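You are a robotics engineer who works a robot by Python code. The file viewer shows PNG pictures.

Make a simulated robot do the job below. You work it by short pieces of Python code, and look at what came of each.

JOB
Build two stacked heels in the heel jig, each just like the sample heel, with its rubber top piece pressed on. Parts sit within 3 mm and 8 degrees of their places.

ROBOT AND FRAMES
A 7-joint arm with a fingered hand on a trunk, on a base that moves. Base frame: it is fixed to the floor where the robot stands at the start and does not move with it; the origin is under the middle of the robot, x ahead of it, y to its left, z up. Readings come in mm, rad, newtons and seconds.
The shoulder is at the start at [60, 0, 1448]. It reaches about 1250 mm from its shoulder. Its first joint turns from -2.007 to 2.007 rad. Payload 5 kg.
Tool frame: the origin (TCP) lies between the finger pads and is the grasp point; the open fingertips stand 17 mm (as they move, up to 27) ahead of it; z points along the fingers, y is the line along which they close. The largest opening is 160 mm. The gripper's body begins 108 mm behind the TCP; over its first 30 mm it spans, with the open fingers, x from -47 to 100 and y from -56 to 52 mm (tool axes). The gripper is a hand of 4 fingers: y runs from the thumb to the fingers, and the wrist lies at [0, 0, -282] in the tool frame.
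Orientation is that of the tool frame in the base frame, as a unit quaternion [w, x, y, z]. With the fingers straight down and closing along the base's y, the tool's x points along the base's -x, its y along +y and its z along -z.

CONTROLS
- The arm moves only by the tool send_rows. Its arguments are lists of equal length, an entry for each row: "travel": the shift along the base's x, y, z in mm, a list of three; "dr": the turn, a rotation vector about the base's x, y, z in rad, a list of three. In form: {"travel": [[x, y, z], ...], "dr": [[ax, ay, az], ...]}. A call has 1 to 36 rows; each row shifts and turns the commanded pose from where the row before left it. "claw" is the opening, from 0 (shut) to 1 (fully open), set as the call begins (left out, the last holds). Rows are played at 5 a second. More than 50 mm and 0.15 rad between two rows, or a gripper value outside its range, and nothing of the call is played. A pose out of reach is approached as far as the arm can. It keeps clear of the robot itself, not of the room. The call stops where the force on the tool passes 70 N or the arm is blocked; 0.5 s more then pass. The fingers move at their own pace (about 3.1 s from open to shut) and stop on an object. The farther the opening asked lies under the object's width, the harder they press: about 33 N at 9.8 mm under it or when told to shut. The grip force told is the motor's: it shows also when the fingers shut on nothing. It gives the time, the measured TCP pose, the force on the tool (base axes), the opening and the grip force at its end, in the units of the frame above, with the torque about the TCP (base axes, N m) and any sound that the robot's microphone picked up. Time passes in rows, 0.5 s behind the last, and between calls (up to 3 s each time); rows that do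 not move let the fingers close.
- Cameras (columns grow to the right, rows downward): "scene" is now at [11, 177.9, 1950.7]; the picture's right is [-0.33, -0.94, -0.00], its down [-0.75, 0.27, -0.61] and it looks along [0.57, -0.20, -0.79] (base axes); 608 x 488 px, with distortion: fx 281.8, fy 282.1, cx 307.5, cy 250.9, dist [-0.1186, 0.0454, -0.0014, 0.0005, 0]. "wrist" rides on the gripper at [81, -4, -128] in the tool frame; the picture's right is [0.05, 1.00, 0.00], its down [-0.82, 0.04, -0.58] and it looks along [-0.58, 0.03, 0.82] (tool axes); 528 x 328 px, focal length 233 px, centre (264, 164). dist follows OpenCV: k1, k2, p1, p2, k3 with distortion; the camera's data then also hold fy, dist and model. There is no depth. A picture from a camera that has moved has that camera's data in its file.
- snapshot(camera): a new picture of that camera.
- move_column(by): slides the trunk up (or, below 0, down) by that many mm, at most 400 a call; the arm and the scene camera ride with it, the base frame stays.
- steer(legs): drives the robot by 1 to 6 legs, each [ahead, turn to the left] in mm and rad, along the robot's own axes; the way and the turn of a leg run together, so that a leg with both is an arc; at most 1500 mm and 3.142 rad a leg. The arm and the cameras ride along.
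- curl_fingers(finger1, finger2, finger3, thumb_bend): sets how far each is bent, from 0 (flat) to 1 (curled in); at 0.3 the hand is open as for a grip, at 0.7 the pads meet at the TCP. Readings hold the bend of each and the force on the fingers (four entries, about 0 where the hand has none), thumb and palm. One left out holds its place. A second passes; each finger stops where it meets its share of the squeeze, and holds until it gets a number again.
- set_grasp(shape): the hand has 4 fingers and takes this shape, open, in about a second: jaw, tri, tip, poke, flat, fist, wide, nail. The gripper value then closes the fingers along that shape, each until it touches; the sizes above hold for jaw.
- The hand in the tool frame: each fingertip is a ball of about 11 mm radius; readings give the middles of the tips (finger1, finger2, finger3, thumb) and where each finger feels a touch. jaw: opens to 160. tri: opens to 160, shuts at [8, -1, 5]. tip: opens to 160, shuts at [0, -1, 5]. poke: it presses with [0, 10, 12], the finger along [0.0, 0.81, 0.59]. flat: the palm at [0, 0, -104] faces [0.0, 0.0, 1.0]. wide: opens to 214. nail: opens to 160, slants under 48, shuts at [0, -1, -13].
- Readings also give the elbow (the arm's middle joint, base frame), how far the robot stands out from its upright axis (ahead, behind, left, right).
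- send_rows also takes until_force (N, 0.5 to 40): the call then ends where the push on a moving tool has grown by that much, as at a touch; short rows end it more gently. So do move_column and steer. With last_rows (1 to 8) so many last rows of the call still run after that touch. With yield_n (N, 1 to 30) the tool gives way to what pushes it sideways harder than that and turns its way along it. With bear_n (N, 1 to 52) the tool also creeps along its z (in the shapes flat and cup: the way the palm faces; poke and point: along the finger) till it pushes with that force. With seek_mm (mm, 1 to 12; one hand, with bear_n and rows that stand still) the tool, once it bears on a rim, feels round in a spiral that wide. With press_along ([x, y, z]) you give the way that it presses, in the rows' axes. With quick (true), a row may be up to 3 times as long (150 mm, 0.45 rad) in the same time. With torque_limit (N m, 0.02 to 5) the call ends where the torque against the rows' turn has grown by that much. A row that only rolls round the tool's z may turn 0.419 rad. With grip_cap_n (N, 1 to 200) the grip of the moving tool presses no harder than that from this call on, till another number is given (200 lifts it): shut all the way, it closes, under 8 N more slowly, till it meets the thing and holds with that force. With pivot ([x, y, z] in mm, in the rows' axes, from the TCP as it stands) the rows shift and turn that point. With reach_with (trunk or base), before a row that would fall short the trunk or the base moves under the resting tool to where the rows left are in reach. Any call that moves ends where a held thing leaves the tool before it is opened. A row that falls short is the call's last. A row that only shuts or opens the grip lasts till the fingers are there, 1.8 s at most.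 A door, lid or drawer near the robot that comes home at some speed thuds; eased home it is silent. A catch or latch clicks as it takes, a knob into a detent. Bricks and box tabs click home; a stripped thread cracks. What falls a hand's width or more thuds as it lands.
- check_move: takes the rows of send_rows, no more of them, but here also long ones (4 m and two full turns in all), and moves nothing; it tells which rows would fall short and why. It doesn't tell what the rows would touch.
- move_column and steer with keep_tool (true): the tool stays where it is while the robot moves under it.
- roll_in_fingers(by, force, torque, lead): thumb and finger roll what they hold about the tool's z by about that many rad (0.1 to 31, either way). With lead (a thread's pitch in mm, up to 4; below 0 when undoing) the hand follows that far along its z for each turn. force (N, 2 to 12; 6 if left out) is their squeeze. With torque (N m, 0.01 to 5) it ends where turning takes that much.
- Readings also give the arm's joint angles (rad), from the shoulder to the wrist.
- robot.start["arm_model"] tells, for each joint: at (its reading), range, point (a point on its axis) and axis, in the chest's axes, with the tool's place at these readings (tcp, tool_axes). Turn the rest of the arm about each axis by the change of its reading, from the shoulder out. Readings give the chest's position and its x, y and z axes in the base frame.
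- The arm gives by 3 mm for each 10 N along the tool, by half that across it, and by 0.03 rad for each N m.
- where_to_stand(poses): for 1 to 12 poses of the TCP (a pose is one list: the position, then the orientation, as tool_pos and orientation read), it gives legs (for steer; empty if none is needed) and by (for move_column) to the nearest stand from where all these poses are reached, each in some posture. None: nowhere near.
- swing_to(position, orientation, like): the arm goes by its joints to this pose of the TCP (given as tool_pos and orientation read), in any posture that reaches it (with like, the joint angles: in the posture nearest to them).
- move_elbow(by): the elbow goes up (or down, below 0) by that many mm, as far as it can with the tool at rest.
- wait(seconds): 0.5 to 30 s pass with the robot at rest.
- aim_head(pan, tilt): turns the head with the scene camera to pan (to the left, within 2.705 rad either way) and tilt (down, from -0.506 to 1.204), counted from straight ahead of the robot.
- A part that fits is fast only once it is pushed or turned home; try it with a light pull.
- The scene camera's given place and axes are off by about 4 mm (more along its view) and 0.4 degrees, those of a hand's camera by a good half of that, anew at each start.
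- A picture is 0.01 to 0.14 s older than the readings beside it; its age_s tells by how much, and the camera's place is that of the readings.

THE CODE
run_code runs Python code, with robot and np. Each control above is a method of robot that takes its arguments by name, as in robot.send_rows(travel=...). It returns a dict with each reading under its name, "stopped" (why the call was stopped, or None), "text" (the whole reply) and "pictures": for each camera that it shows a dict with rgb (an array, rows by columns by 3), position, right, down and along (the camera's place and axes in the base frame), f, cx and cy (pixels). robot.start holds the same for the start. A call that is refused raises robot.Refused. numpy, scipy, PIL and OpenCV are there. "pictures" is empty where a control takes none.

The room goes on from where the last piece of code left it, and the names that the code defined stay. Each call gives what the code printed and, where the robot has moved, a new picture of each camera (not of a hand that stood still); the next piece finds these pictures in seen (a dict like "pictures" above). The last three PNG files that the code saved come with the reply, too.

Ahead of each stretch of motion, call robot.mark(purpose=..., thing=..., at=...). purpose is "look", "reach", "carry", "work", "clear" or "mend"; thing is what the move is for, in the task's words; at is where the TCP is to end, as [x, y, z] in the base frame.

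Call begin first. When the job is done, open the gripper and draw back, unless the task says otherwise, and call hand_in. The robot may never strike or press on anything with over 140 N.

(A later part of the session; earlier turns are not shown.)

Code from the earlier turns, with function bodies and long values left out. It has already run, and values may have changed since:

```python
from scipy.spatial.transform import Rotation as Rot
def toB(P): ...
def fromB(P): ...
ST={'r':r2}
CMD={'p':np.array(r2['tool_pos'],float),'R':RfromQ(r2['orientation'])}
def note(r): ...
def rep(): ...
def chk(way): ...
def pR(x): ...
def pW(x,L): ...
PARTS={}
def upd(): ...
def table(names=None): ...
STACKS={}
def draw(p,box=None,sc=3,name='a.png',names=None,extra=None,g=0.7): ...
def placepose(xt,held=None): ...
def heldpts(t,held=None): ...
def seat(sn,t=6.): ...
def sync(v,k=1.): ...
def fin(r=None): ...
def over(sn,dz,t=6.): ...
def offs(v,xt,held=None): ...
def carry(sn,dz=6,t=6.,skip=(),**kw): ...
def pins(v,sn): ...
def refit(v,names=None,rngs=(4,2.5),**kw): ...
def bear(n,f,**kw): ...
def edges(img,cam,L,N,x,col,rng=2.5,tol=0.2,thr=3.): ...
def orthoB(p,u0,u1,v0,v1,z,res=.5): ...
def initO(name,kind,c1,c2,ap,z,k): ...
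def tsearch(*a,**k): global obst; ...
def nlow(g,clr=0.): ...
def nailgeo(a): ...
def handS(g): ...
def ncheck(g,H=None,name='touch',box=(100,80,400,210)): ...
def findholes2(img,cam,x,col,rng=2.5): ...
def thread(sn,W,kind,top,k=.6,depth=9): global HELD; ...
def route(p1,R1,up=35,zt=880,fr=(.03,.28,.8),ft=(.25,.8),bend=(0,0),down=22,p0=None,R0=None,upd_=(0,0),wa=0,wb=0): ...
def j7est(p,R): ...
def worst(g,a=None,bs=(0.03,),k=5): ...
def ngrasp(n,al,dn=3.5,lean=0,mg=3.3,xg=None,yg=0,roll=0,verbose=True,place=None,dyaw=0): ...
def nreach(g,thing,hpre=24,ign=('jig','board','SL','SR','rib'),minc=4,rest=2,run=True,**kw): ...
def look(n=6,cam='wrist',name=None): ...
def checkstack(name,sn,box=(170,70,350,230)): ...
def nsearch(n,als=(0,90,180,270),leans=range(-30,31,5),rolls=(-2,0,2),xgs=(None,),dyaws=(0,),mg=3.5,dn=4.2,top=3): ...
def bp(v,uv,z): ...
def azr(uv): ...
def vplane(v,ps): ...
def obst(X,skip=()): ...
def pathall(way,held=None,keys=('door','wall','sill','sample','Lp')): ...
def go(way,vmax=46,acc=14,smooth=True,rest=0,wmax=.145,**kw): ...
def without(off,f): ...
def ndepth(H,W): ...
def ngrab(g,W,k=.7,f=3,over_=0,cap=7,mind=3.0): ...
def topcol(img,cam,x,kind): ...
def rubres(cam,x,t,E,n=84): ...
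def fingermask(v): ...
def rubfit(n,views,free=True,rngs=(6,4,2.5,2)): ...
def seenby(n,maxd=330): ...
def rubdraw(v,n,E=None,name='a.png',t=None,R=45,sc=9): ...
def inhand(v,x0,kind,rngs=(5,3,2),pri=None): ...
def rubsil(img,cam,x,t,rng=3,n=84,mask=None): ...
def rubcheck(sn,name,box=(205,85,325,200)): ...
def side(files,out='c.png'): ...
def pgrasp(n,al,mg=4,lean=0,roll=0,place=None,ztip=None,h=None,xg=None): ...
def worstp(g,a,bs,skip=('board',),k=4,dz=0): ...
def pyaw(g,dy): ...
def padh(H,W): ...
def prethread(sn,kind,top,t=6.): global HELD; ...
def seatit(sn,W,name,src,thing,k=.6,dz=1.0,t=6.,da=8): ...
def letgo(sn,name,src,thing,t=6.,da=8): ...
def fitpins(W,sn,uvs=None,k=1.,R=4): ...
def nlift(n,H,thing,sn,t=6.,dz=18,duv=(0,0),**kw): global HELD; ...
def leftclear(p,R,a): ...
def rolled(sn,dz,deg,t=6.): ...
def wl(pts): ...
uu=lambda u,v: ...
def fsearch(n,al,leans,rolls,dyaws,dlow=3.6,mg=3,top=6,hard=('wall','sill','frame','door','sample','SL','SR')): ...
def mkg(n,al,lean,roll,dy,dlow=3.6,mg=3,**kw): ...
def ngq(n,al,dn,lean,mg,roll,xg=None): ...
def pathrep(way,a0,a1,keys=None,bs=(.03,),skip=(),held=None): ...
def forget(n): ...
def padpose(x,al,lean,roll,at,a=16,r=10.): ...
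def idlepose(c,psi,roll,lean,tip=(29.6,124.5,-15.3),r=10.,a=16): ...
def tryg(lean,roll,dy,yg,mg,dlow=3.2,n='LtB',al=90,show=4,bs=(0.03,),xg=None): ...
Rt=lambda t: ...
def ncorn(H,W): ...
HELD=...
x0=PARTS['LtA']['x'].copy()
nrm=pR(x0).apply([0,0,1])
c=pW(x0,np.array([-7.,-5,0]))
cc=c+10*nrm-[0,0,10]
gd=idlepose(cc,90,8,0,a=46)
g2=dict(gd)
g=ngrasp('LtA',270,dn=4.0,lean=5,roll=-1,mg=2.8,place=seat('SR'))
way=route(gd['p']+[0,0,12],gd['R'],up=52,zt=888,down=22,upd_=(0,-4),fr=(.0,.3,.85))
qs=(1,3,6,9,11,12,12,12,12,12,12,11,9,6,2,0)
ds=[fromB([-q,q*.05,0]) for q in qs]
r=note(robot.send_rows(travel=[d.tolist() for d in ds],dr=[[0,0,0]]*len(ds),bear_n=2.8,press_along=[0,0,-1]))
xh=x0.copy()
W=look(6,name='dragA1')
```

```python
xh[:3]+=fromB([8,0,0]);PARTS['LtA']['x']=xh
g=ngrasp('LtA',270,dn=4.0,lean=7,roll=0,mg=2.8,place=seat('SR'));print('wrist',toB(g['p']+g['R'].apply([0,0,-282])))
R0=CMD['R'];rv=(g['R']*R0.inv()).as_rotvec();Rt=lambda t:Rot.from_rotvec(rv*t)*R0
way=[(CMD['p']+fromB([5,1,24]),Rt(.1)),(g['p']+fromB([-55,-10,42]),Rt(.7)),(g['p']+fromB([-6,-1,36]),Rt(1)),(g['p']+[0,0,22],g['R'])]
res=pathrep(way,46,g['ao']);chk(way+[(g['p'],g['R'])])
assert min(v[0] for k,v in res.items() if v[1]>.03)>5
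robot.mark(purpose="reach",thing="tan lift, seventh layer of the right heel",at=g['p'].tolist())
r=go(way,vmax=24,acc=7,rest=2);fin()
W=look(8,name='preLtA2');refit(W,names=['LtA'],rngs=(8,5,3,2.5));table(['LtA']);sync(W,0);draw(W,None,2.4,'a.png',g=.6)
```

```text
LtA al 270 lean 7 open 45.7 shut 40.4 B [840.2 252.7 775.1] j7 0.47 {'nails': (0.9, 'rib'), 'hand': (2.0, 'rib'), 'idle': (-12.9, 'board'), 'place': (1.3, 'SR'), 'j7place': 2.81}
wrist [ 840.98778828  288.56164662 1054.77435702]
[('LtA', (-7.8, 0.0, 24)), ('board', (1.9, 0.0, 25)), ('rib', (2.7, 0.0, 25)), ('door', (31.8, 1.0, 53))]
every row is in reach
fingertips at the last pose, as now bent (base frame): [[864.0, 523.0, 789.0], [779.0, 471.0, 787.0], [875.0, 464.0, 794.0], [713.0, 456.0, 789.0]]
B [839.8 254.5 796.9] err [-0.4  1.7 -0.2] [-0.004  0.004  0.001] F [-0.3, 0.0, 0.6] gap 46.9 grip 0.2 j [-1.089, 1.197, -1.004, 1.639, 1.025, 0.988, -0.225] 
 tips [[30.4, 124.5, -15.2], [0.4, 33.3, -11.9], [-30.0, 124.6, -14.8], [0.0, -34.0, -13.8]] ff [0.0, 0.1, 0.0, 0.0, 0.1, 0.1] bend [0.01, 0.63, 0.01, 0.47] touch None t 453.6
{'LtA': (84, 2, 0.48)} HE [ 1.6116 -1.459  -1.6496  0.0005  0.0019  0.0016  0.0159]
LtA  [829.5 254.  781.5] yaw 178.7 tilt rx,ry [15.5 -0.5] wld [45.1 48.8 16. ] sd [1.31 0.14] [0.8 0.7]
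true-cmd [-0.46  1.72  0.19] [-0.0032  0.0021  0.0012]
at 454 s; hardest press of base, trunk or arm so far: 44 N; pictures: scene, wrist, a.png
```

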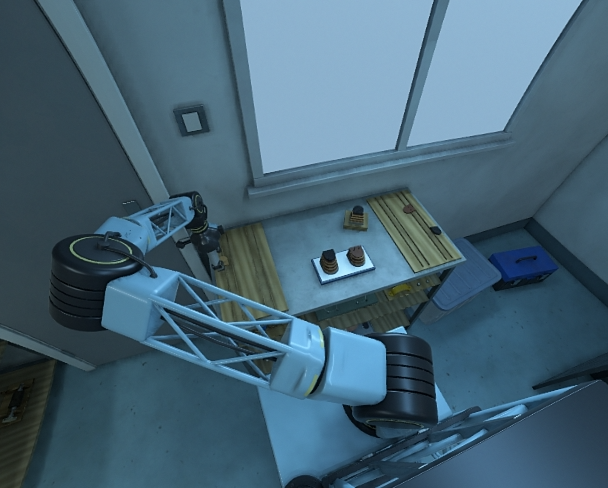

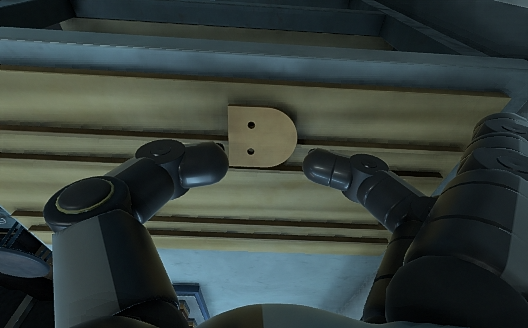

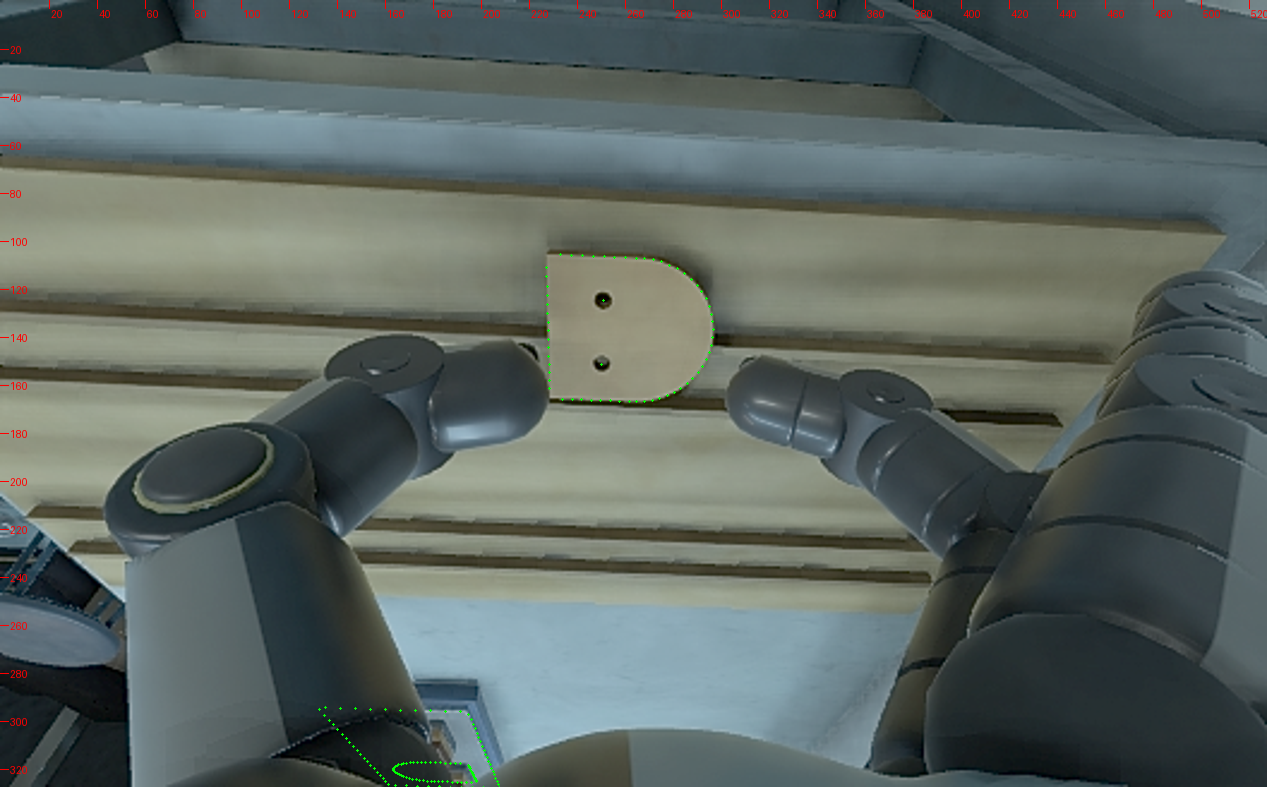

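```python
g=ngrasp('LtA',270,dn=3.7,lean=7,roll=0,mg=3.6,place=seat('SR'))
sync(W,.65);r=go([(g['p']-[0,0,.3],g['R'])],vmax=4.5,acc=3,until_force=2,claw=48.6/160);fin()
W,H=ncheck(g)
if W['nd'][:,0].min()>2.8 and W['nd'][:,1].min()>.5:
    r=bear(7,2.5,claw=g['ask']/160,grip_cap_n=7)
    W,H=ncheck(g,H,name='grip');padh(H,W)
```

```text
LtA al 270 lean 7 open 47.3 shut 40.6 B [837.8 252.5 775.5] j7 0.47 {'nails': (1.6, 'rib'), 'hand': (2.4, 'board'), 'idle': (-14.0, 'board'), 'place': (1.6, 'SR'), 'j7place': 2.81}
true-cmd [-0.46  1.72  0.19] [-0.0032  0.0021  0.0012]
STOPPED stopped in row 6: the force on the tool changed by as much as was asked; the commanded pose now lies on the row's line, as far along as the tool got
B [840.2 251.8 775.5] err [ 2.4 -0.8 -0.2] [ 0.004 -0.002 -0.002] F [-0.1, 0.4, 1.1] gap 48.7 grip 0.1 j [-1.082, 1.227, -0.983, 1.625, 1.023, 0.97, -0.213] 
 tips [[30.4, 124.5, -15.2], [-0.4, 35.7, -11.1], [-30.0, 124.6, -14.8], [-0.4, -36.8, -12.9]] ff [0.1, 1.4, 0.0, 0.1, 0.0, 0.0] bend [0.01, 0.62, 0.01, 0.45] touch [None, [-5.8, 29.1, 0.1], None, None] t 455.6
inhand p [-0.25 -9.64 -6.14] yaw,rx,ry [90.4  6.5  0.6] chg [-1.   0.9  0.1] [-0.7  0.8  0.2] n 73 2 rms 0.32 sd [0.2  0.06 0.32] [0.3 0.4 0.5] holes [[249.56, 170.92, 2.54], [250.09, 143.01, 2.47]]
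finger nail depth 5.1 edge gap 6.5 at [-39.3  -0.5] pad centre h 4.4
thumb nail depth 4.4 edge gap 3.2 at [19.2 -0.9] pad centre h 7.0
B [842.2 253.1 779.8] err [4.4 0.6 0. ] [ 0.009 -0.021  0.002] F [2.9, 1.7, 6.3] gap 39.3 grip 7.0 j [-1.089, 1.216, -0.986, 1.635, 1.026, 0.951, -0.218] 
 tips [[29.9, 104.8, -0.5], [-0.1, 31.8, -12.5], [-29.9, 100.2, 1.7], [-0.5, -31.7, -13.4]] ff [3.9, 5.5, 2.6, 0.0, 5.7, 0.1] bend [0.18, 0.64, 0.23, 0.5] touch [[31.4, 105.1, 8.5], [2.2, 24.9, -1.6], [-34.2, 99.2, 9.8], [4.8, -23.5, -1.9]] t 458.3
 stopped None
inhand p [ 0.01 -7.5  -5.47] yaw,rx,ry [90.7  5.3 -0.5] chg [0.3 2.1 0.7] [-1.2 -1.1  0.3] n 56 2 rms 0.61 sd [0.31 0.07 0.51] [0.4 0.6 0.6] holes [[252.95, 169.89, 2.5], [253.51, 142.3, 2.5]]
finger nail depth 2.1 edge gap 0.2 at [-33.    0.2] pad centre h 7.3
thumb nail depth 3.3 edge gap -0.2 at [15.8 -0.5] pad centre h 7.7
finger pad centre h 7.3 gap -0.3 at [-39.2   1.2]
thumb pad centre h 7.7 gap -0.7 at [24.3  0.9]
at 458 s; hardest press of base, trunk or arm so far: 44 N; pictures: scene, wrist, a.png
```

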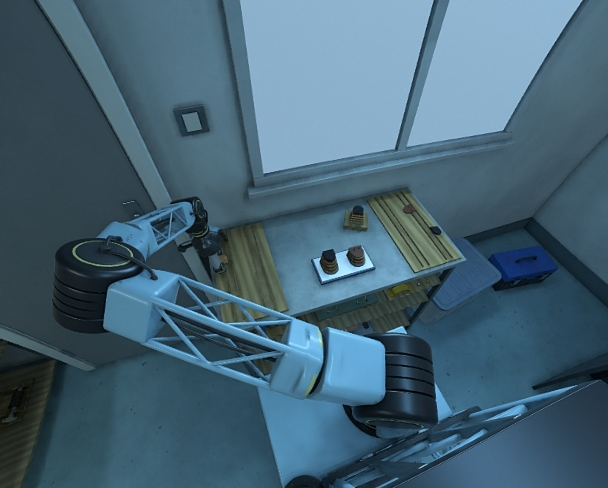

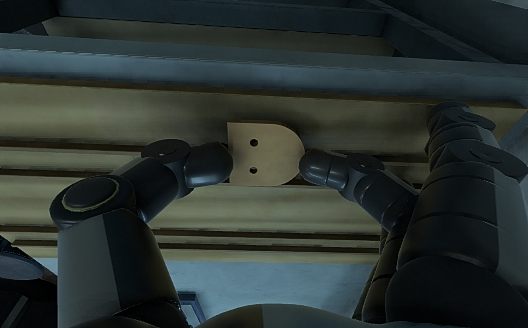

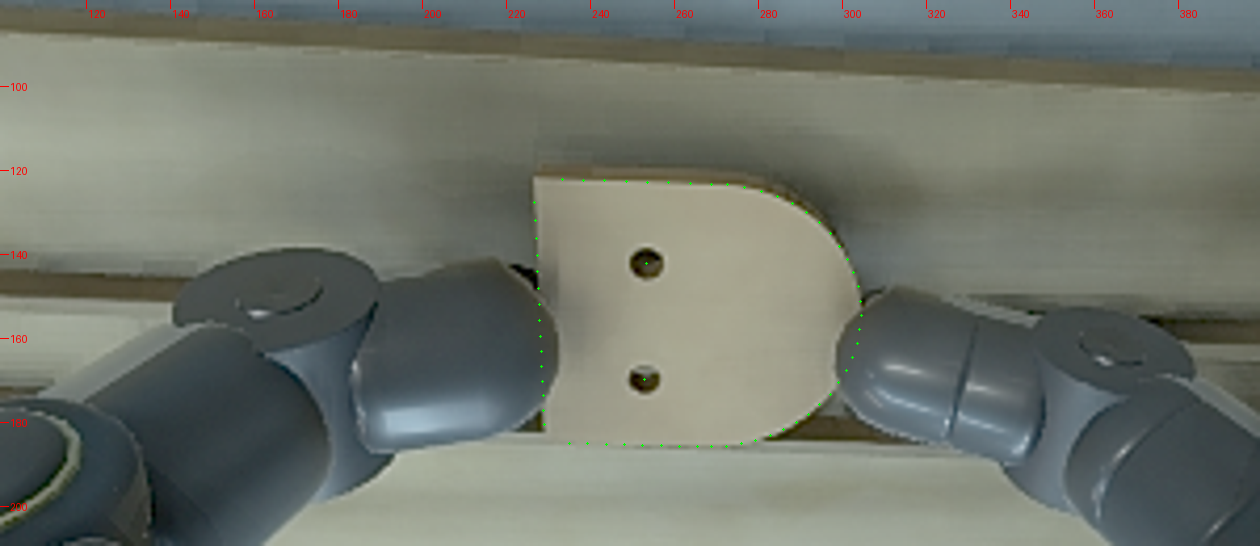

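```python
W=nlift('LtA',H,"tan lift, seventh layer of the right heel",'SR',dz=18,duv=(-3,-2))
assert W['nd'][:,0].min()>1.2 and ST['r']['grip_force']>5
sync(W,.6);way,pc=carry('SR',dz=7,up=48,zt=892,upd_=(-22,-25),fr=(.04,.28,.82))
res=pathrep(way,44,44,held=heldpts(6),bs=(.03,.27));chk(way);pathall(way)
pp,pRr=placepose(seat('SR'));print('place clear',leftclear(pp,pRr,40),leftclear(pp,pRr,48))
assert min(v[0] for k,v in res.items() if v[1]>.02)>8 and res.get('door',(99,))[0]>20
r=go(way,vmax=36,acc=9,rest=2);fin()
W=prethread('SR','tan',['R6'])
```

```text
B [835.9 250.9 796.1] err [ 1.1  0.4 -1.7] [ 0.001 -0.005  0.003] F [-0.7, 0.4, -0.3] gap 39.3 grip 7.1 j [-1.093, 1.192, -0.995, 1.644, 0.997, 0.977, -0.213] 
 tips [[30.0, 94.7, 4.0], [-0.1, 31.8, -12.5], [-30.3, 95.1, 4.5], [-0.5, -31.7, -13.4]] ff [0.0, 5.5, 0.0, 0.0, 5.7, 0.0] bend [0.27, 0.64, 0.27, 0.5] touch [None, [2.3, 24.4, -2.5], None, [4.5, -24.3, -2.1]] t 459.8
inhand p [-0.08 -7.49 -5.23] yaw,rx,ry [90.8  5.2  0.4] chg [-0.1  0.   0.2] [-0.1  0.9  0.1] n 56 2 rms 0.66 sd [0.34 0.07 0.56] [0.4 0.6 0.6] holes [[252.95, 169.86, 2.5], [253.46, 142.23, 2.52]]
finger nail depth 2.4 edge gap 0.2 at [-33.    0.2] pad centre h 6.9
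thumb nail depth 2.8 edge gap -0.1 at [15.8 -0.6] pad centre h 8.3
true-cmd [ 0.97  0.68 -1.76] [ 0.0014 -0.0045  0.0018]
roll 0.47 (j5+j7 now 0.78) -> 2.81 turn -182 res [13.  3. -0.]
[('board', (7.6, 0.0)), ('rib', (9.7, 0.0)), ('SR', (11.8, 1.0)), ('door', (31.6, 0.0))] 26
[('board', (5.3, 0.0, 26)), ('rib', (7.4, 0.0, 27)), ('SR', (11.8, 1.0, 127)), ('door', (31.6, 0.0, 71)), ('SL', (35.5, 0.66, 27))]
every row is in reach
fingertips at the last pose, as now bent (base frame): [[636.0, -102.0, 841.0], [692.0, -58.0, 855.0], [624.0, -44.0, 835.0], [753.0, -45.0, 858.0]]
{'door': (31.6, 0.0), 'wall': (56.7, 0.0), 'sill': (45.2, 0.21), 'sample': (99.2, 0.99)}
place clear (74.9, [-30.0, 70.0, -60.0, 15.0]) (74.9, [-30.0, 70.0, -60.0, 15.0])
B [ 685.9 -240.6  843. ] err [ 3.2 -3.1 -2.6] [-0.002 -0.002 -0.   ] F [-0.3, -0.5, -0.3] gap 39.3 grip 6.5 j [-0.606, 1.29, -1.344, 2.171, 1.459, 1.136, 1.674] 
 tips [[30.0, 94.7, 4.0], [-0.1, 31.8, -12.5], [-30.3, 95.1, 4.5], [-0.5, -31.7, -13.4]] ff [0.0, 5.4, 0.0, 0.0, 5.6, 0.1] bend [0.27, 0.64, 0.27, 0.5] touch [None, [2.8, 24.8, -1.8], None, [4.9, -23.8, -1.7]] t 465.7
inhand p [-0.02 -7.45 -5.21] yaw,rx,ry [90.5  4.8 -0.5] chg [0.1 0.  0. ] [-0.3 -0.9 -0.3] n 62 2 rms 0.54 sd [0.25 0.06 0.42] [0.4 0.4 0.6] holes [[253.05, 169.56, 2.49], [253.6, 142.22, 2.49]]
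{'J': (59, 0, 0.29), 'JL': (14, 0, 0.24)} HE [ 1.6176 -1.4581 -1.6495  0.0005  0.0019  0.0015  0.0189]
part vs target [ 2.42 -2.99  4.9 ] rot(part axes) [-0.52 -0.99 -0.34]
true-cmd [ 2.47 -2.94 -2.09] [-0.0029 -0.0016 -0.0015]
at 466 s; hardest press of base, trunk or arm so far: 44 N; pictures: scene, wrist, a.png
```

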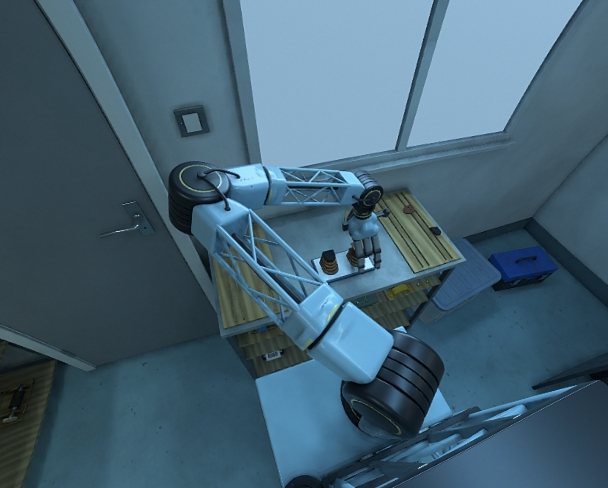

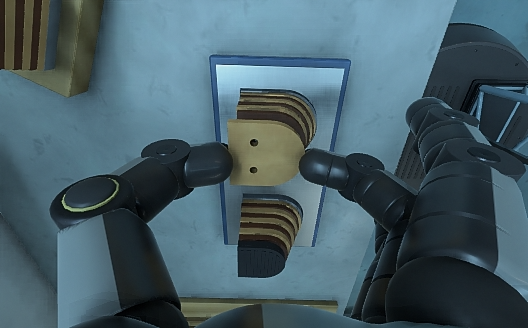

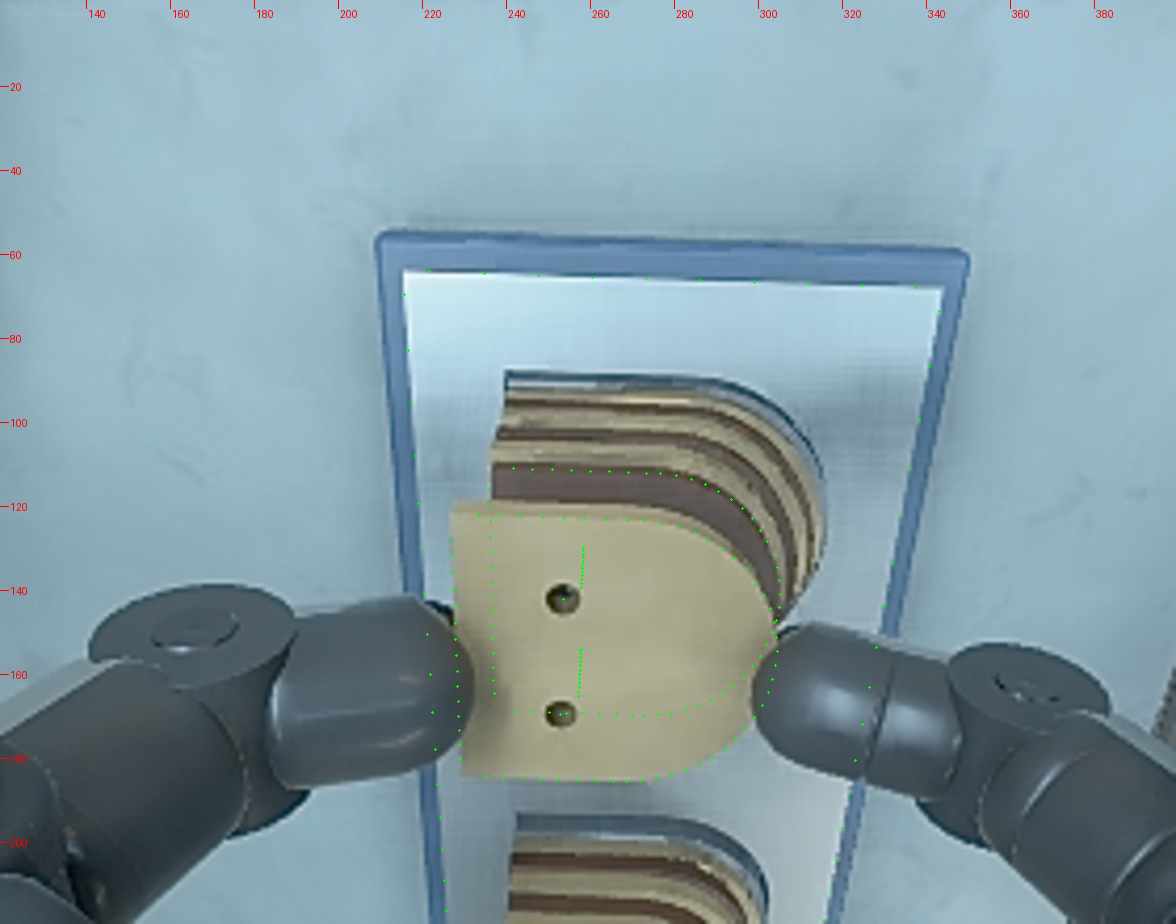

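```python
robot.mark(purpose="carry",thing="tan lift, seventh layer of the right heel",at=placepose(seat('SR'))[0].tolist())
sync(W,.72);p1,pRr=placepose(over('SR',2.2));r=go([(p1,pRr)],vmax=2.5,acc=2.5,until_force=2)
W=prethread('SR','tan',['R6'])
```

```text
true-cmd [ 2.47 -2.94 -2.09] [-0.0029 -0.0016 -0.0015]
B [ 682.5 -237.4  841.3] err [-0.2  0.1  0.4] [ 0.003 -0.002 -0.003] F [-1.4, -0.3, -1.0] gap 39.3 grip 6.7 j [-0.602, 1.29, -1.337, 2.166, 1.445, 1.145, 1.679] 
inhand p [-0.03 -7.44 -5.17] yaw,rx,ry [90.4  4.9 -0.7] chg [-0.  0.  0.] [ 0.  -0.2 -0.1] n 62 2 rms 0.44 sd [0.26 0.07 0.43] [0.4 0.5 0.5] holes [[253.04, 169.56, 2.48], [253.6, 142.21, 2.49]]
{'J': (57, 0, 0.26)} HE [ 1.6172 -1.4587 -1.6496  0.0005  0.0019  0.0016  0.0224]
part vs target [0.43 0.09 2.01] rot(part axes) [ 0.2  -0.4  -0.36]
true-cmd [ 0.46  0.13 -0.18] [ 0.0035 -0.0025 -0.0046]
at 467 s; hardest press of base, trunk or arm so far: 44 N; pictures: scene, wrist, a.png
```

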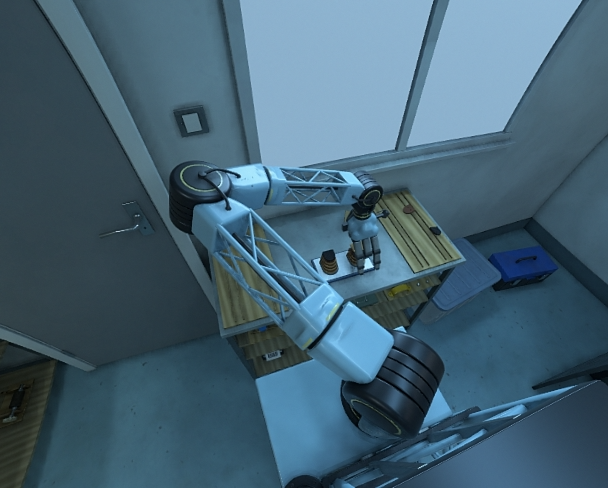

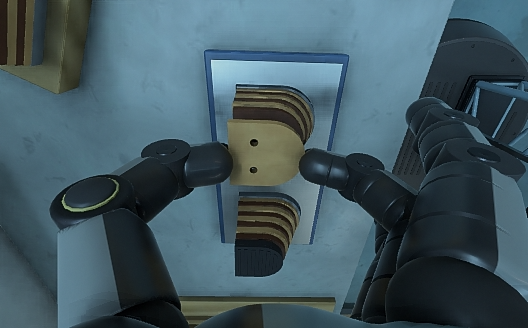

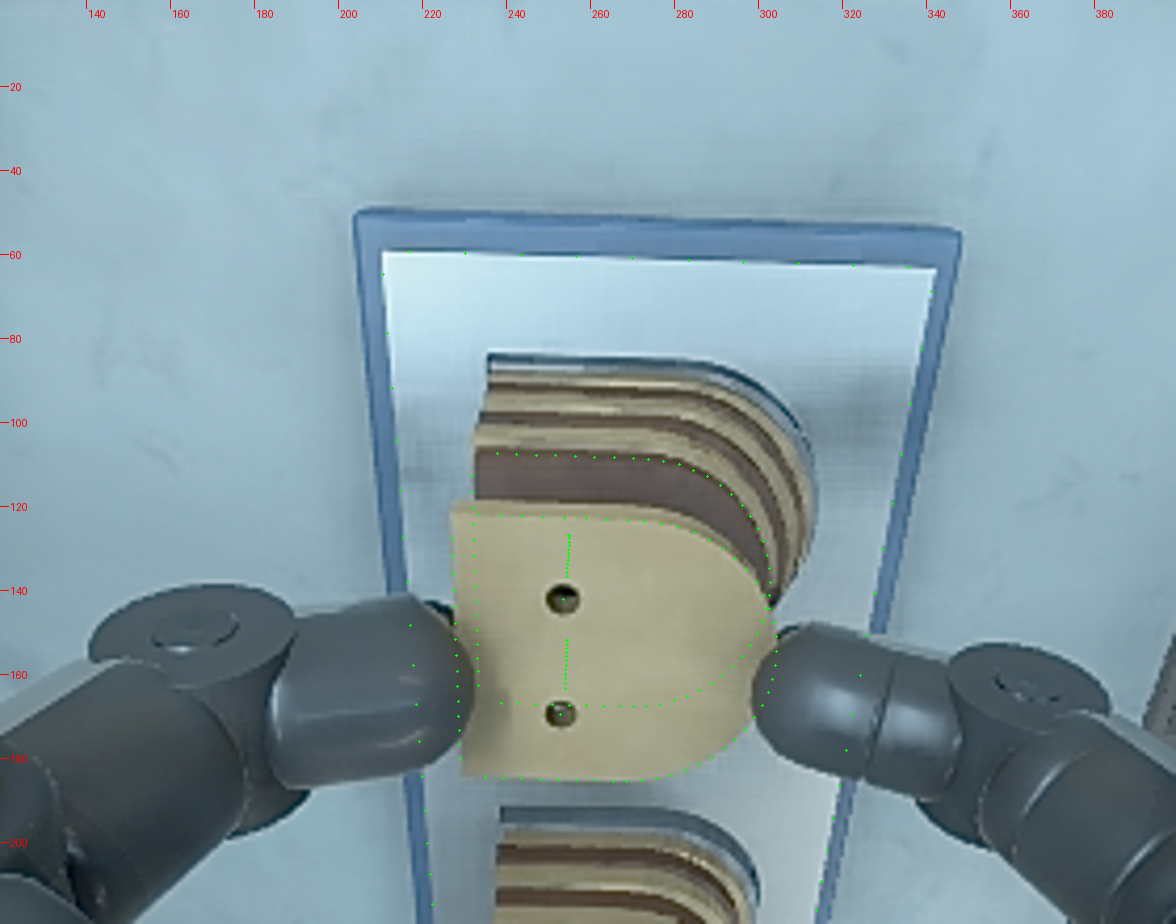

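```python
sync(W,.5);p2,pRr=placepose(over('SR',-9));r=go([(p2,pRr)],vmax=2.7,acc=2.7,until_force=2);fin()
W=look(8,name='thrc');upd();H2=inhand(W,HELD,'tan',rngs=(3,2),pri=[1.5,1.5,1.5,.04,.06,.04]);refit(W,names=['J','JL'],rngs=(3,2));offs(W,over('SR',0));sync(W,0)
draw(W,(200,70,330,200),7,'a.png',g=.6,extra=[W['held'],pins(W,'SR')],names=['J'])
```

```text
true-cmd [ 0.46  0.13 -0.18] [ 0.0035 -0.0025 -0.0046]
B [ 682.2 -237.1  830.8] err [-0.5  0.4  1. ] [-0.002  0.003  0.001] F [0.0, -0.7, -0.3] gap 39.3 grip 7.3 j [-0.6, 1.302, -1.318, 2.162, 1.452, 1.131, 1.676] 
 tips [[30.0, 94.7, 4.0], [-0.1, 31.8, -12.5], [-30.3, 95.1, 4.5], [-0.5, -31.7, -13.4]] ff [0.0, 5.5, 0.0, 0.1, 6.0, 0.0] bend [0.27, 0.64, 0.27, 0.5] touch [None, [2.6, 24.6, -2.7], None, [3.8, -24.1, -1.5]] t 467.9
inhand p [ 0.01 -7.47 -5.26] yaw,rx,ry [90.4  4.8 -0.8] chg [ 0.  -0.  -0.1] [-0.1 -0.1 -0. ] n 61 2 rms 0.38 sd [0.28 0.07 0.46] [0.4 0.5 0.6] holes [[252.96, 169.71, 2.54], [253.44, 142.34, 2.58]]
{'J': (59, 0, 0.26)} HE [ 1.6158 -1.4586 -1.6496  0.0005  0.0019  0.0016  0.0244]
part vs target [-0.41  0.8  -8.88] rot(part axes) [-0.12  0.25  0.12]
true-cmd [-0.43  0.78  0.15] [-0.0029  0.0038  0.002 ]
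at 468 s; hardest press of base, trunk or arm so far: 44 N; pictures: scene, wrist, a.png
```

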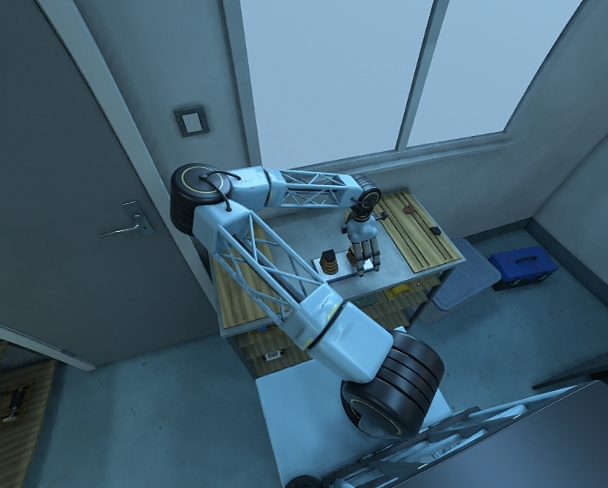

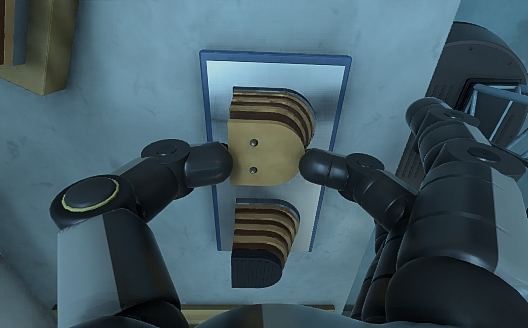

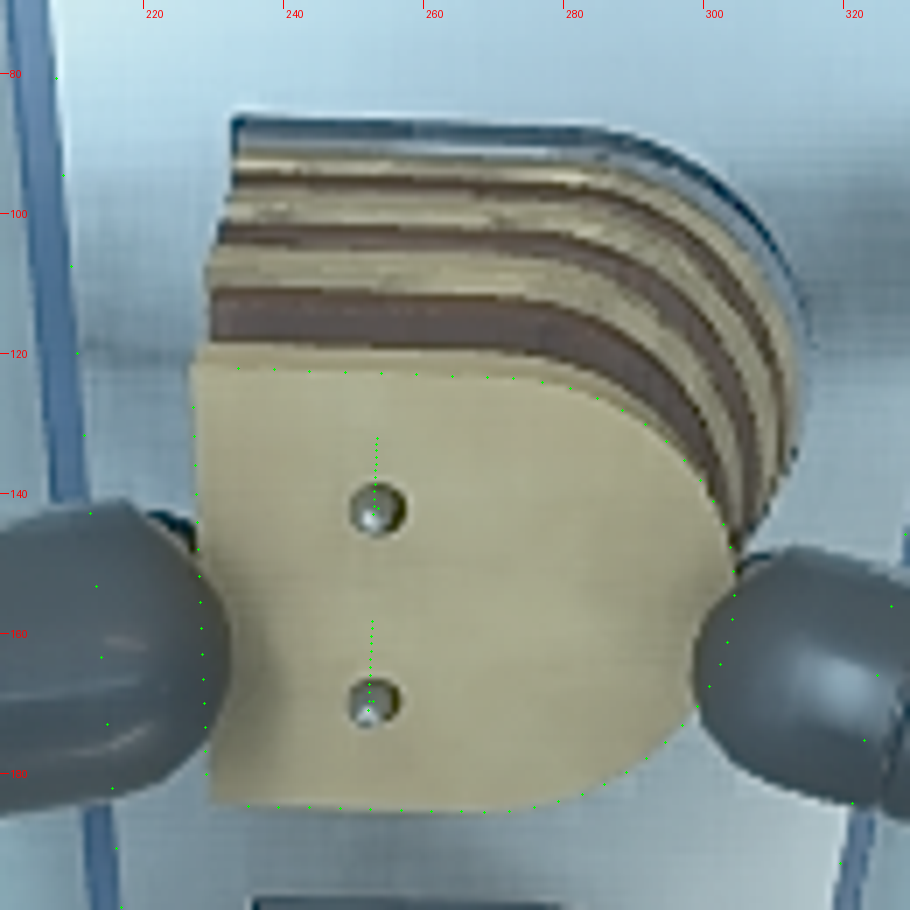

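```python
W=seatit('SR',W,'R7','LtA',"tan lift, seventh layer of the right heel",k=.4,da=7)
fitpins(W,'SR',k=0);print(STACKS['SR'][1])
```

```text
true-cmd [-0.43  0.78  0.15] [-0.0029  0.0038  0.002 ]
B [ 681.8 -237.5  822.7] err [-0.9 -0.  -0.1] [-0.002  0.003  0.001] F [0.5, 0.6, -0.4] gap 39.3 grip 7.1 j [-0.595, 1.314, -1.309, 2.159, 1.468, 1.129, 1.67] 
 tips [[30.0, 94.7, 4.0], [-0.1, 31.8, -12.5], [-30.3, 95.1, 4.5], [-0.5, -31.7, -13.4]] ff [0.0, 5.5, 0.1, 0.0, 5.8, 0.0] bend [0.27, 0.64, 0.27, 0.5] touch [None, [2.8, 24.9, -1.8], None, [3.5, -23.4, -2.0]] t 469.0
above seat [-0.9 -0.   0.9]
B [ 682.3 -236.8  822.5] err [-0.3  0.6 -0.5] [-0.002  0.003  0.001] F [0.8, -0.3, -0.3] gap 47.4 grip 0.2 j [-0.595, 1.311, -1.309, 2.159, 1.466, 1.129, 1.672] 
 tips [[30.3, 124.9, -14.9], [-0.1, 33.0, -12.1], [-29.9, 124.1, -13.9], [-0.1, -35.9, -13.2]] ff [0.0, 0.1, 0.0, 0.0, 0.1, 0.0] bend [0.01, 0.63, 0.01, 0.46] touch None t 470.6
{'J': (59, 0, 0.25)} HE [ 1.6151 -1.4588 -1.6496  0.0005  0.0019  0.0016  0.0245]
true-cmd [-0.15 -0.11  0.34] [-0.0025  0.0032  0.0019]
seat holes at [[252.8, 168.6], [253.5, 141.2]]
pins seen [[252.6, 149.2], [252.1, 178.0]] pred [[253.2, 149.2], [252.4, 177.7]] shift [0.29 0.06 0.  ] 0.09 res [ 0.2  0.4 -0.2 -0.5  0.2] -> [ 690.17 -237.32  784.81]
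42.0
at 471 s; hardest press of base, trunk or arm so far: 44 N; pictures: scene, wrist, a.png
```

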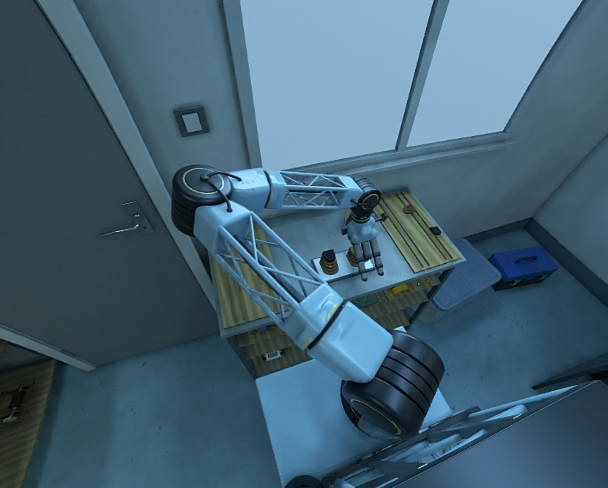

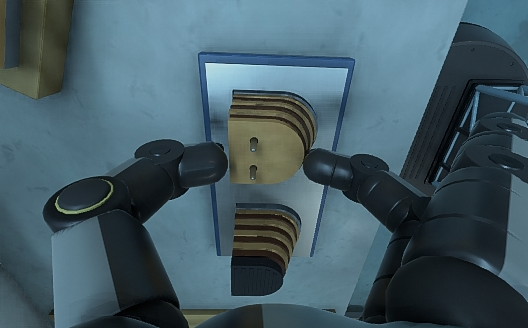

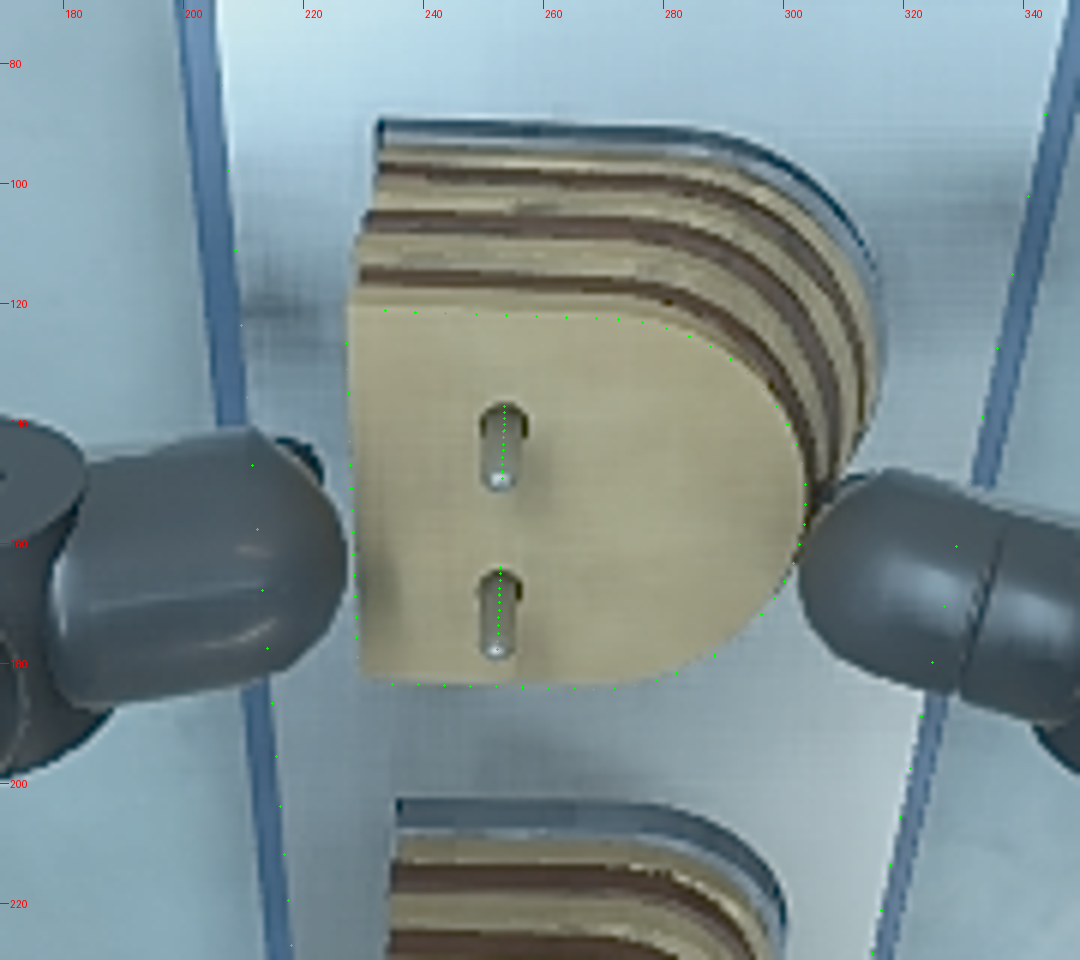

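```python
fitpins(W,'SR',k=.5)
nsearch('Rb5',als=(0,90),leans=range(-15,16,5),rolls=(-2,-1,0),dyaws=(0,6),mg=2.8,dn=4.0,top=5)
for a_ in [dict(al=0,lean=0,roll=-1),dict(al=0,lean=5,roll=-1)]:
    g=ngrasp('Rb5',dn=4.0,mg=2.8,place=seat('SR'),**a_);worst(g,a=g['gap'],k=10,bs=(.03,.12,.26));print('wrist',toB(g['p']+g['R'].apply([0,0,-282])))
```

```text
pins seen [[252.6, 149.2], [252.1, 178.0]] pred [[253.2, 149.2], [252.4, 177.7]] shift [0.29 0.06 0.  ] 0.09 res [ 0.2  0.4 -0.2 -0.5  0.2] -> [ 690.31 -237.3   784.81]
Rb5 (1.58, 0, -5, 0, None, 6, {'nails': (1.2, 'rib'), 'hand': (1.2, 'rib'), 'idle': (-8.7, 'board')}, (12.9, 'Rr'), 2.31, 11)
Rb5 (1.47, 0, 0, 0, None, 6, {'nails': (1.1, 'rib'), 'hand': (1.5, 'rib'), 'idle': (-11.1, 'board')}, (14.5, 'Rr'), 2.32, 16)
Rb5 (1.37, 0, 0, -1, None, 6, {'nails': (1.4, 'rib'), 'hand': (1.1, 'rib'), 'idle': (-9.4, 'board')}, (16.2, 'Rr'), 2.33, 16)
Rb5 (1.28, 0, 0, 0, None, 0, {'nails': (1.3, 'rib'), 'hand': (0.7, 'rib'), 'idle': (-14.1, 'board')}, (7.0, 'Rr'), 2.43, 16)
Rb5 (1.24, 0, 5, -1, None, 6, {'nails': (1.1, 'rib'), 'hand': (1.4, 'rib'), 'idle': (-11.7, 'board')}, (17.7, 'Rr'), 2.34, 21)
Rb5 (-1.66, 90, 0, 0, None, 0, {'nails': (0.3, 'board'), 'hand': (-2.6, 'board'), 'idle': (-1.9, 'board')}, (0.2, 'sill'), 0.87, 16)
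Rb5 (-1.72, 90, 5, 0, None, 0, {'nails': (0.1, 'board'), 'hand': (-2.6, 'board'), 'idle': (-1.9, 'board')}, (11.2, 'sill'), 0.82, 16)
Rb5 (-1.75, 90, 0, 0, None, 6, {'nails': (0.2, 'board'), 'hand': (-2.4, 'board'), 'idle': (-1.7, 'board')}, (2.4, 'sill'), 0.77, 16)
Rb5 (-1.81, 90, 5, 0, None, 6, {'nails': (0.4, 'board'), 'hand': (-2.4, 'board'), 'idle': (-1.7, 'board')}, (12.6, 'sill'), 0.72, 15)
Rb5 (-1.97, 90, 10, 0, None, 6, {'nails': (-0.2, 'board'), 'hand': (-2.5, 'board'), 'idle': (-1.8, 'board')}, (24.7, 'sill'), 0.67, 17)
Rb5 al 0 lean 0 open 40.4 shut 35.2 B [ 846.4 -584.2  776.3] j7 2.43 {'nails': (1.0, 'rib'), 'hand': (0.2, 'rib'), 'idle': (-12.4, 'board'), 'place': (2.7, 'SR'), 'j7place': 1.19}
    (-14.4, 'board', 29, [-30.0, 95.0, 6.0, 10.0], [749.0, -562.0, 766.0])
    (-4.5, 'board', 27, [-30.0, 112.0, -4.0, 10.0], [733.0, -561.0, 776.0])
    (-1.4, 'rib', 28, [30.0, 95.0, 6.0, 10.0], [753.0, -620.0, 782.0])
    (-0.1, 'board', 70, [-30.0, 90.0, -10.0, 12.0], [755.0, -558.0, 781.0])
    (0.2, 'rib', 15, [0.0, -30.0, -14.0, 12.0], [877.0, -579.0, 788.0])
    (1.0, 'rib', 1, [0.0, -22.0, -2.0, 1.0], [868.0, -582.0, 778.0])
    (8.8, 'Rr', 24, [30.0, 124.0, -13.0, 10.0], [725.0, -616.0, 801.0])
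    (11.3, 'Rr', 26, [30.0, 112.0, -4.0, 10.0], [736.0, -618.0, 792.0])
    (22.9, 'Rr', 30, [30.0, 113.0, -26.0, 12.0], [736.0, -612.0, 813.0])
    (46.5, 'sill', 83, [25.0, -32.0, -160.0, 25.0], [883.0, -563.0, 936.0])
wrist [ 851.60986622 -507.829991   1047.66980093]
Rb5 al 0 lean 5 open 40.4 shut 35.2 B [ 846.5 -584.5  776.3] j7 2.45 {'nails': (1.0, 'rib'), 'hand': (0.4, 'rib'), 'idle': (-14.7, 'board'), 'place': (2.6, 'SR'), 'j7place': 1.17}
    (-16.7, 'board', 29, [-30.0, 95.0, 6.0, 10.0], [749.0, -564.0, 764.0])
    (-7.0, 'board', 27, [-30.0, 112.0, -4.0, 10.0], [733.0, -561.0, 773.0])
    (-2.8, 'board', 70, [-30.0, 90.0, -10.0, 12.0], [755.0, -558.0, 779.0])
    (0.4, 'rib', 15, [0.0, -30.0, -14.0, 12.0], [877.0, -578.0, 788.0])
    (0.4, 'rib', 28, [30.0, 95.0, 6.0, 10.0], [753.0, -620.0, 785.0])
    (1.0, 'rib', 1, [0.0, -22.0, -2.0, 1.0], [868.0, -582.0, 778.0])
    (10.4, 'Rr', 24, [30.0, 124.0, -13.0, 10.0], [725.0, -615.0, 803.0])
    (12.3, 'Rr', 26, [30.0, 112.0, -4.0, 10.0], [737.0, -617.0, 794.0])
    (24.1, 'Rr', 30, [30.0, 113.0, -26.0, 12.0], [736.0, -610.0, 815.0])
    (47.7, 'sill', 83, [25.0, -32.0, -160.0, 25.0], [882.0, -549.0, 934.0])
wrist [ 850.05221736 -484.71114467 1040.08468408]
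at 471 s; hardest press of base, trunk or arm so far: 44 N; pictures: none, as the robot has not moved
```

```python
g=ngrasp('Rb5',0,dn=3.9,lean=-6,roll=-.5,dyaw=3,mg=2.8,place=seat('SR'));worst(g,a=g['gap'],k=7,bs=(.03,.12,.26))
ao=g['ao'];g['ao']=46.3
way=route(g['p']+[0,0,24],g['R'],up=45,zt=878,down=24,bend=(-15,0));res=pathrep(way,46,46);chk(way+[(g['p'],g['R'])]);g['ao']=ao
assert min(v[0] for k,v in res.items() if v[1]>.02)>8
robot.mark(purpose="reach",thing="brown lift, eighth layer of the right heel",at=g['p'].tolist())
r=go(way,vmax=42,acc=11,rest=2);fin()
W=look(8,name='preRb5');old=PARTS['Rb5']['x'].copy();refit(W,rngs=(4,2.5));table(['Rb5']);print('moved',(PARTS['Rb5']['x']-old)[:3].round(1));sync(W,0);draw(W,None,2.4,'a.png',g=.6)
```

```text
Rb5 al 0 lean -6 open 40.4 shut 35.2 B [ 846.4 -584.   776.3] j7 2.36 {'nails': (1.4, 'rib'), 'hand': (0.6, 'rib'), 'idle': (-8.8, 'board'), 'place': (2.6, 'SR'), 'j7place': 1.16}
    (-10.9, 'board', 29, [-30.0, 95.0, 6.0, 10.0], [748.0, -566.0, 769.0])
    (-0.9, 'board', 28, [30.0, 95.0, 6.0, 10.0], [755.0, -625.0, 779.0])
    (-0.6, 'board', 27, [-30.0, 112.0, -4.0, 10.0], [732.0, -566.0, 780.0])
    (0.6, 'rib', 15, [0.0, -30.0, -14.0, 12.0], [876.0, -578.0, 788.0])
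    (1.5, 'rib', 4, [6.0, -23.0, -3.0, 1.0], [870.0, -587.0, 779.0])
    (1.8, 'rib', 28, [30.0, 95.0, 6.0, 10.0], [755.0, -625.0, 779.0])
    (9.6, 'Rr', 24, [30.0, 124.0, -13.0, 10.0], [727.0, -624.0, 799.0])
roll 2.8 (j5+j7 now 3.14) -> 2.36 turn 9 res [-5.  1. -0.]
[('SR', (-1.4, 0.0, 0)), ('Rb5', (18.6, 1.0, 1)), ('sill', (18.8, 0.92, 20)), ('rib', (23.6, 1.0, 15)), ('board', (30.0, 1.0, 5)), ('Rr', (31.2, 1.0, 24)), ('frame', (44.6, 0.88, 20)), ('jig', (44.8, 0.0, 15))]
every row is in reach
fingertips at the last pose, as now bent (base frame): [[862.0, -415.0, 801.0], [937.0, -354.0, 789.0], [842.0, -359.0, 790.0], [1001.0, -329.0, 788.0]]
B [ 845.7 -582.5  799.1] err [-0.8  1.4 -1.2] [0.004 0.001 0.004] F [-0.8, -0.5, 0.2] gap 47.4 grip 0.0 j [0.101, 1.496, -1.311, 1.216, 1.339, 1.201, 1.749] 
 tips [[29.5, 123.8, -14.2], [-0.1, 33.0, -12.1], [-29.9, 124.1, -13.9], [-0.1, -35.9, -13.2]] ff [0.0, 0.0, 0.0, 0.1, 0.0, 0.0] bend [0.01, 0.63, 0.01, 0.46] touch None t 474.1
{'Rb5': (83, 2, 0.54)} HE [ 1.6315 -1.4733 -1.6492  0.0005  0.0019  0.0015  0.0418]
Rb5  [ 846.8 -587.2  783.9] yaw -86.5 tilt rx,ry [ -1.3 -15.6] wld [43.  46.2 16.1] sd [0.21 0.06] [0.1 0.1]
moved [-0.1  0.1  0. ]
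true-cmd [ 1.04 -1.66 -1.16] [0.0029 0.0004 0.0067]
at 474 s; hardest press of base, trunk or arm so far: 44 N; pictures: scene, wrist, a.png
```

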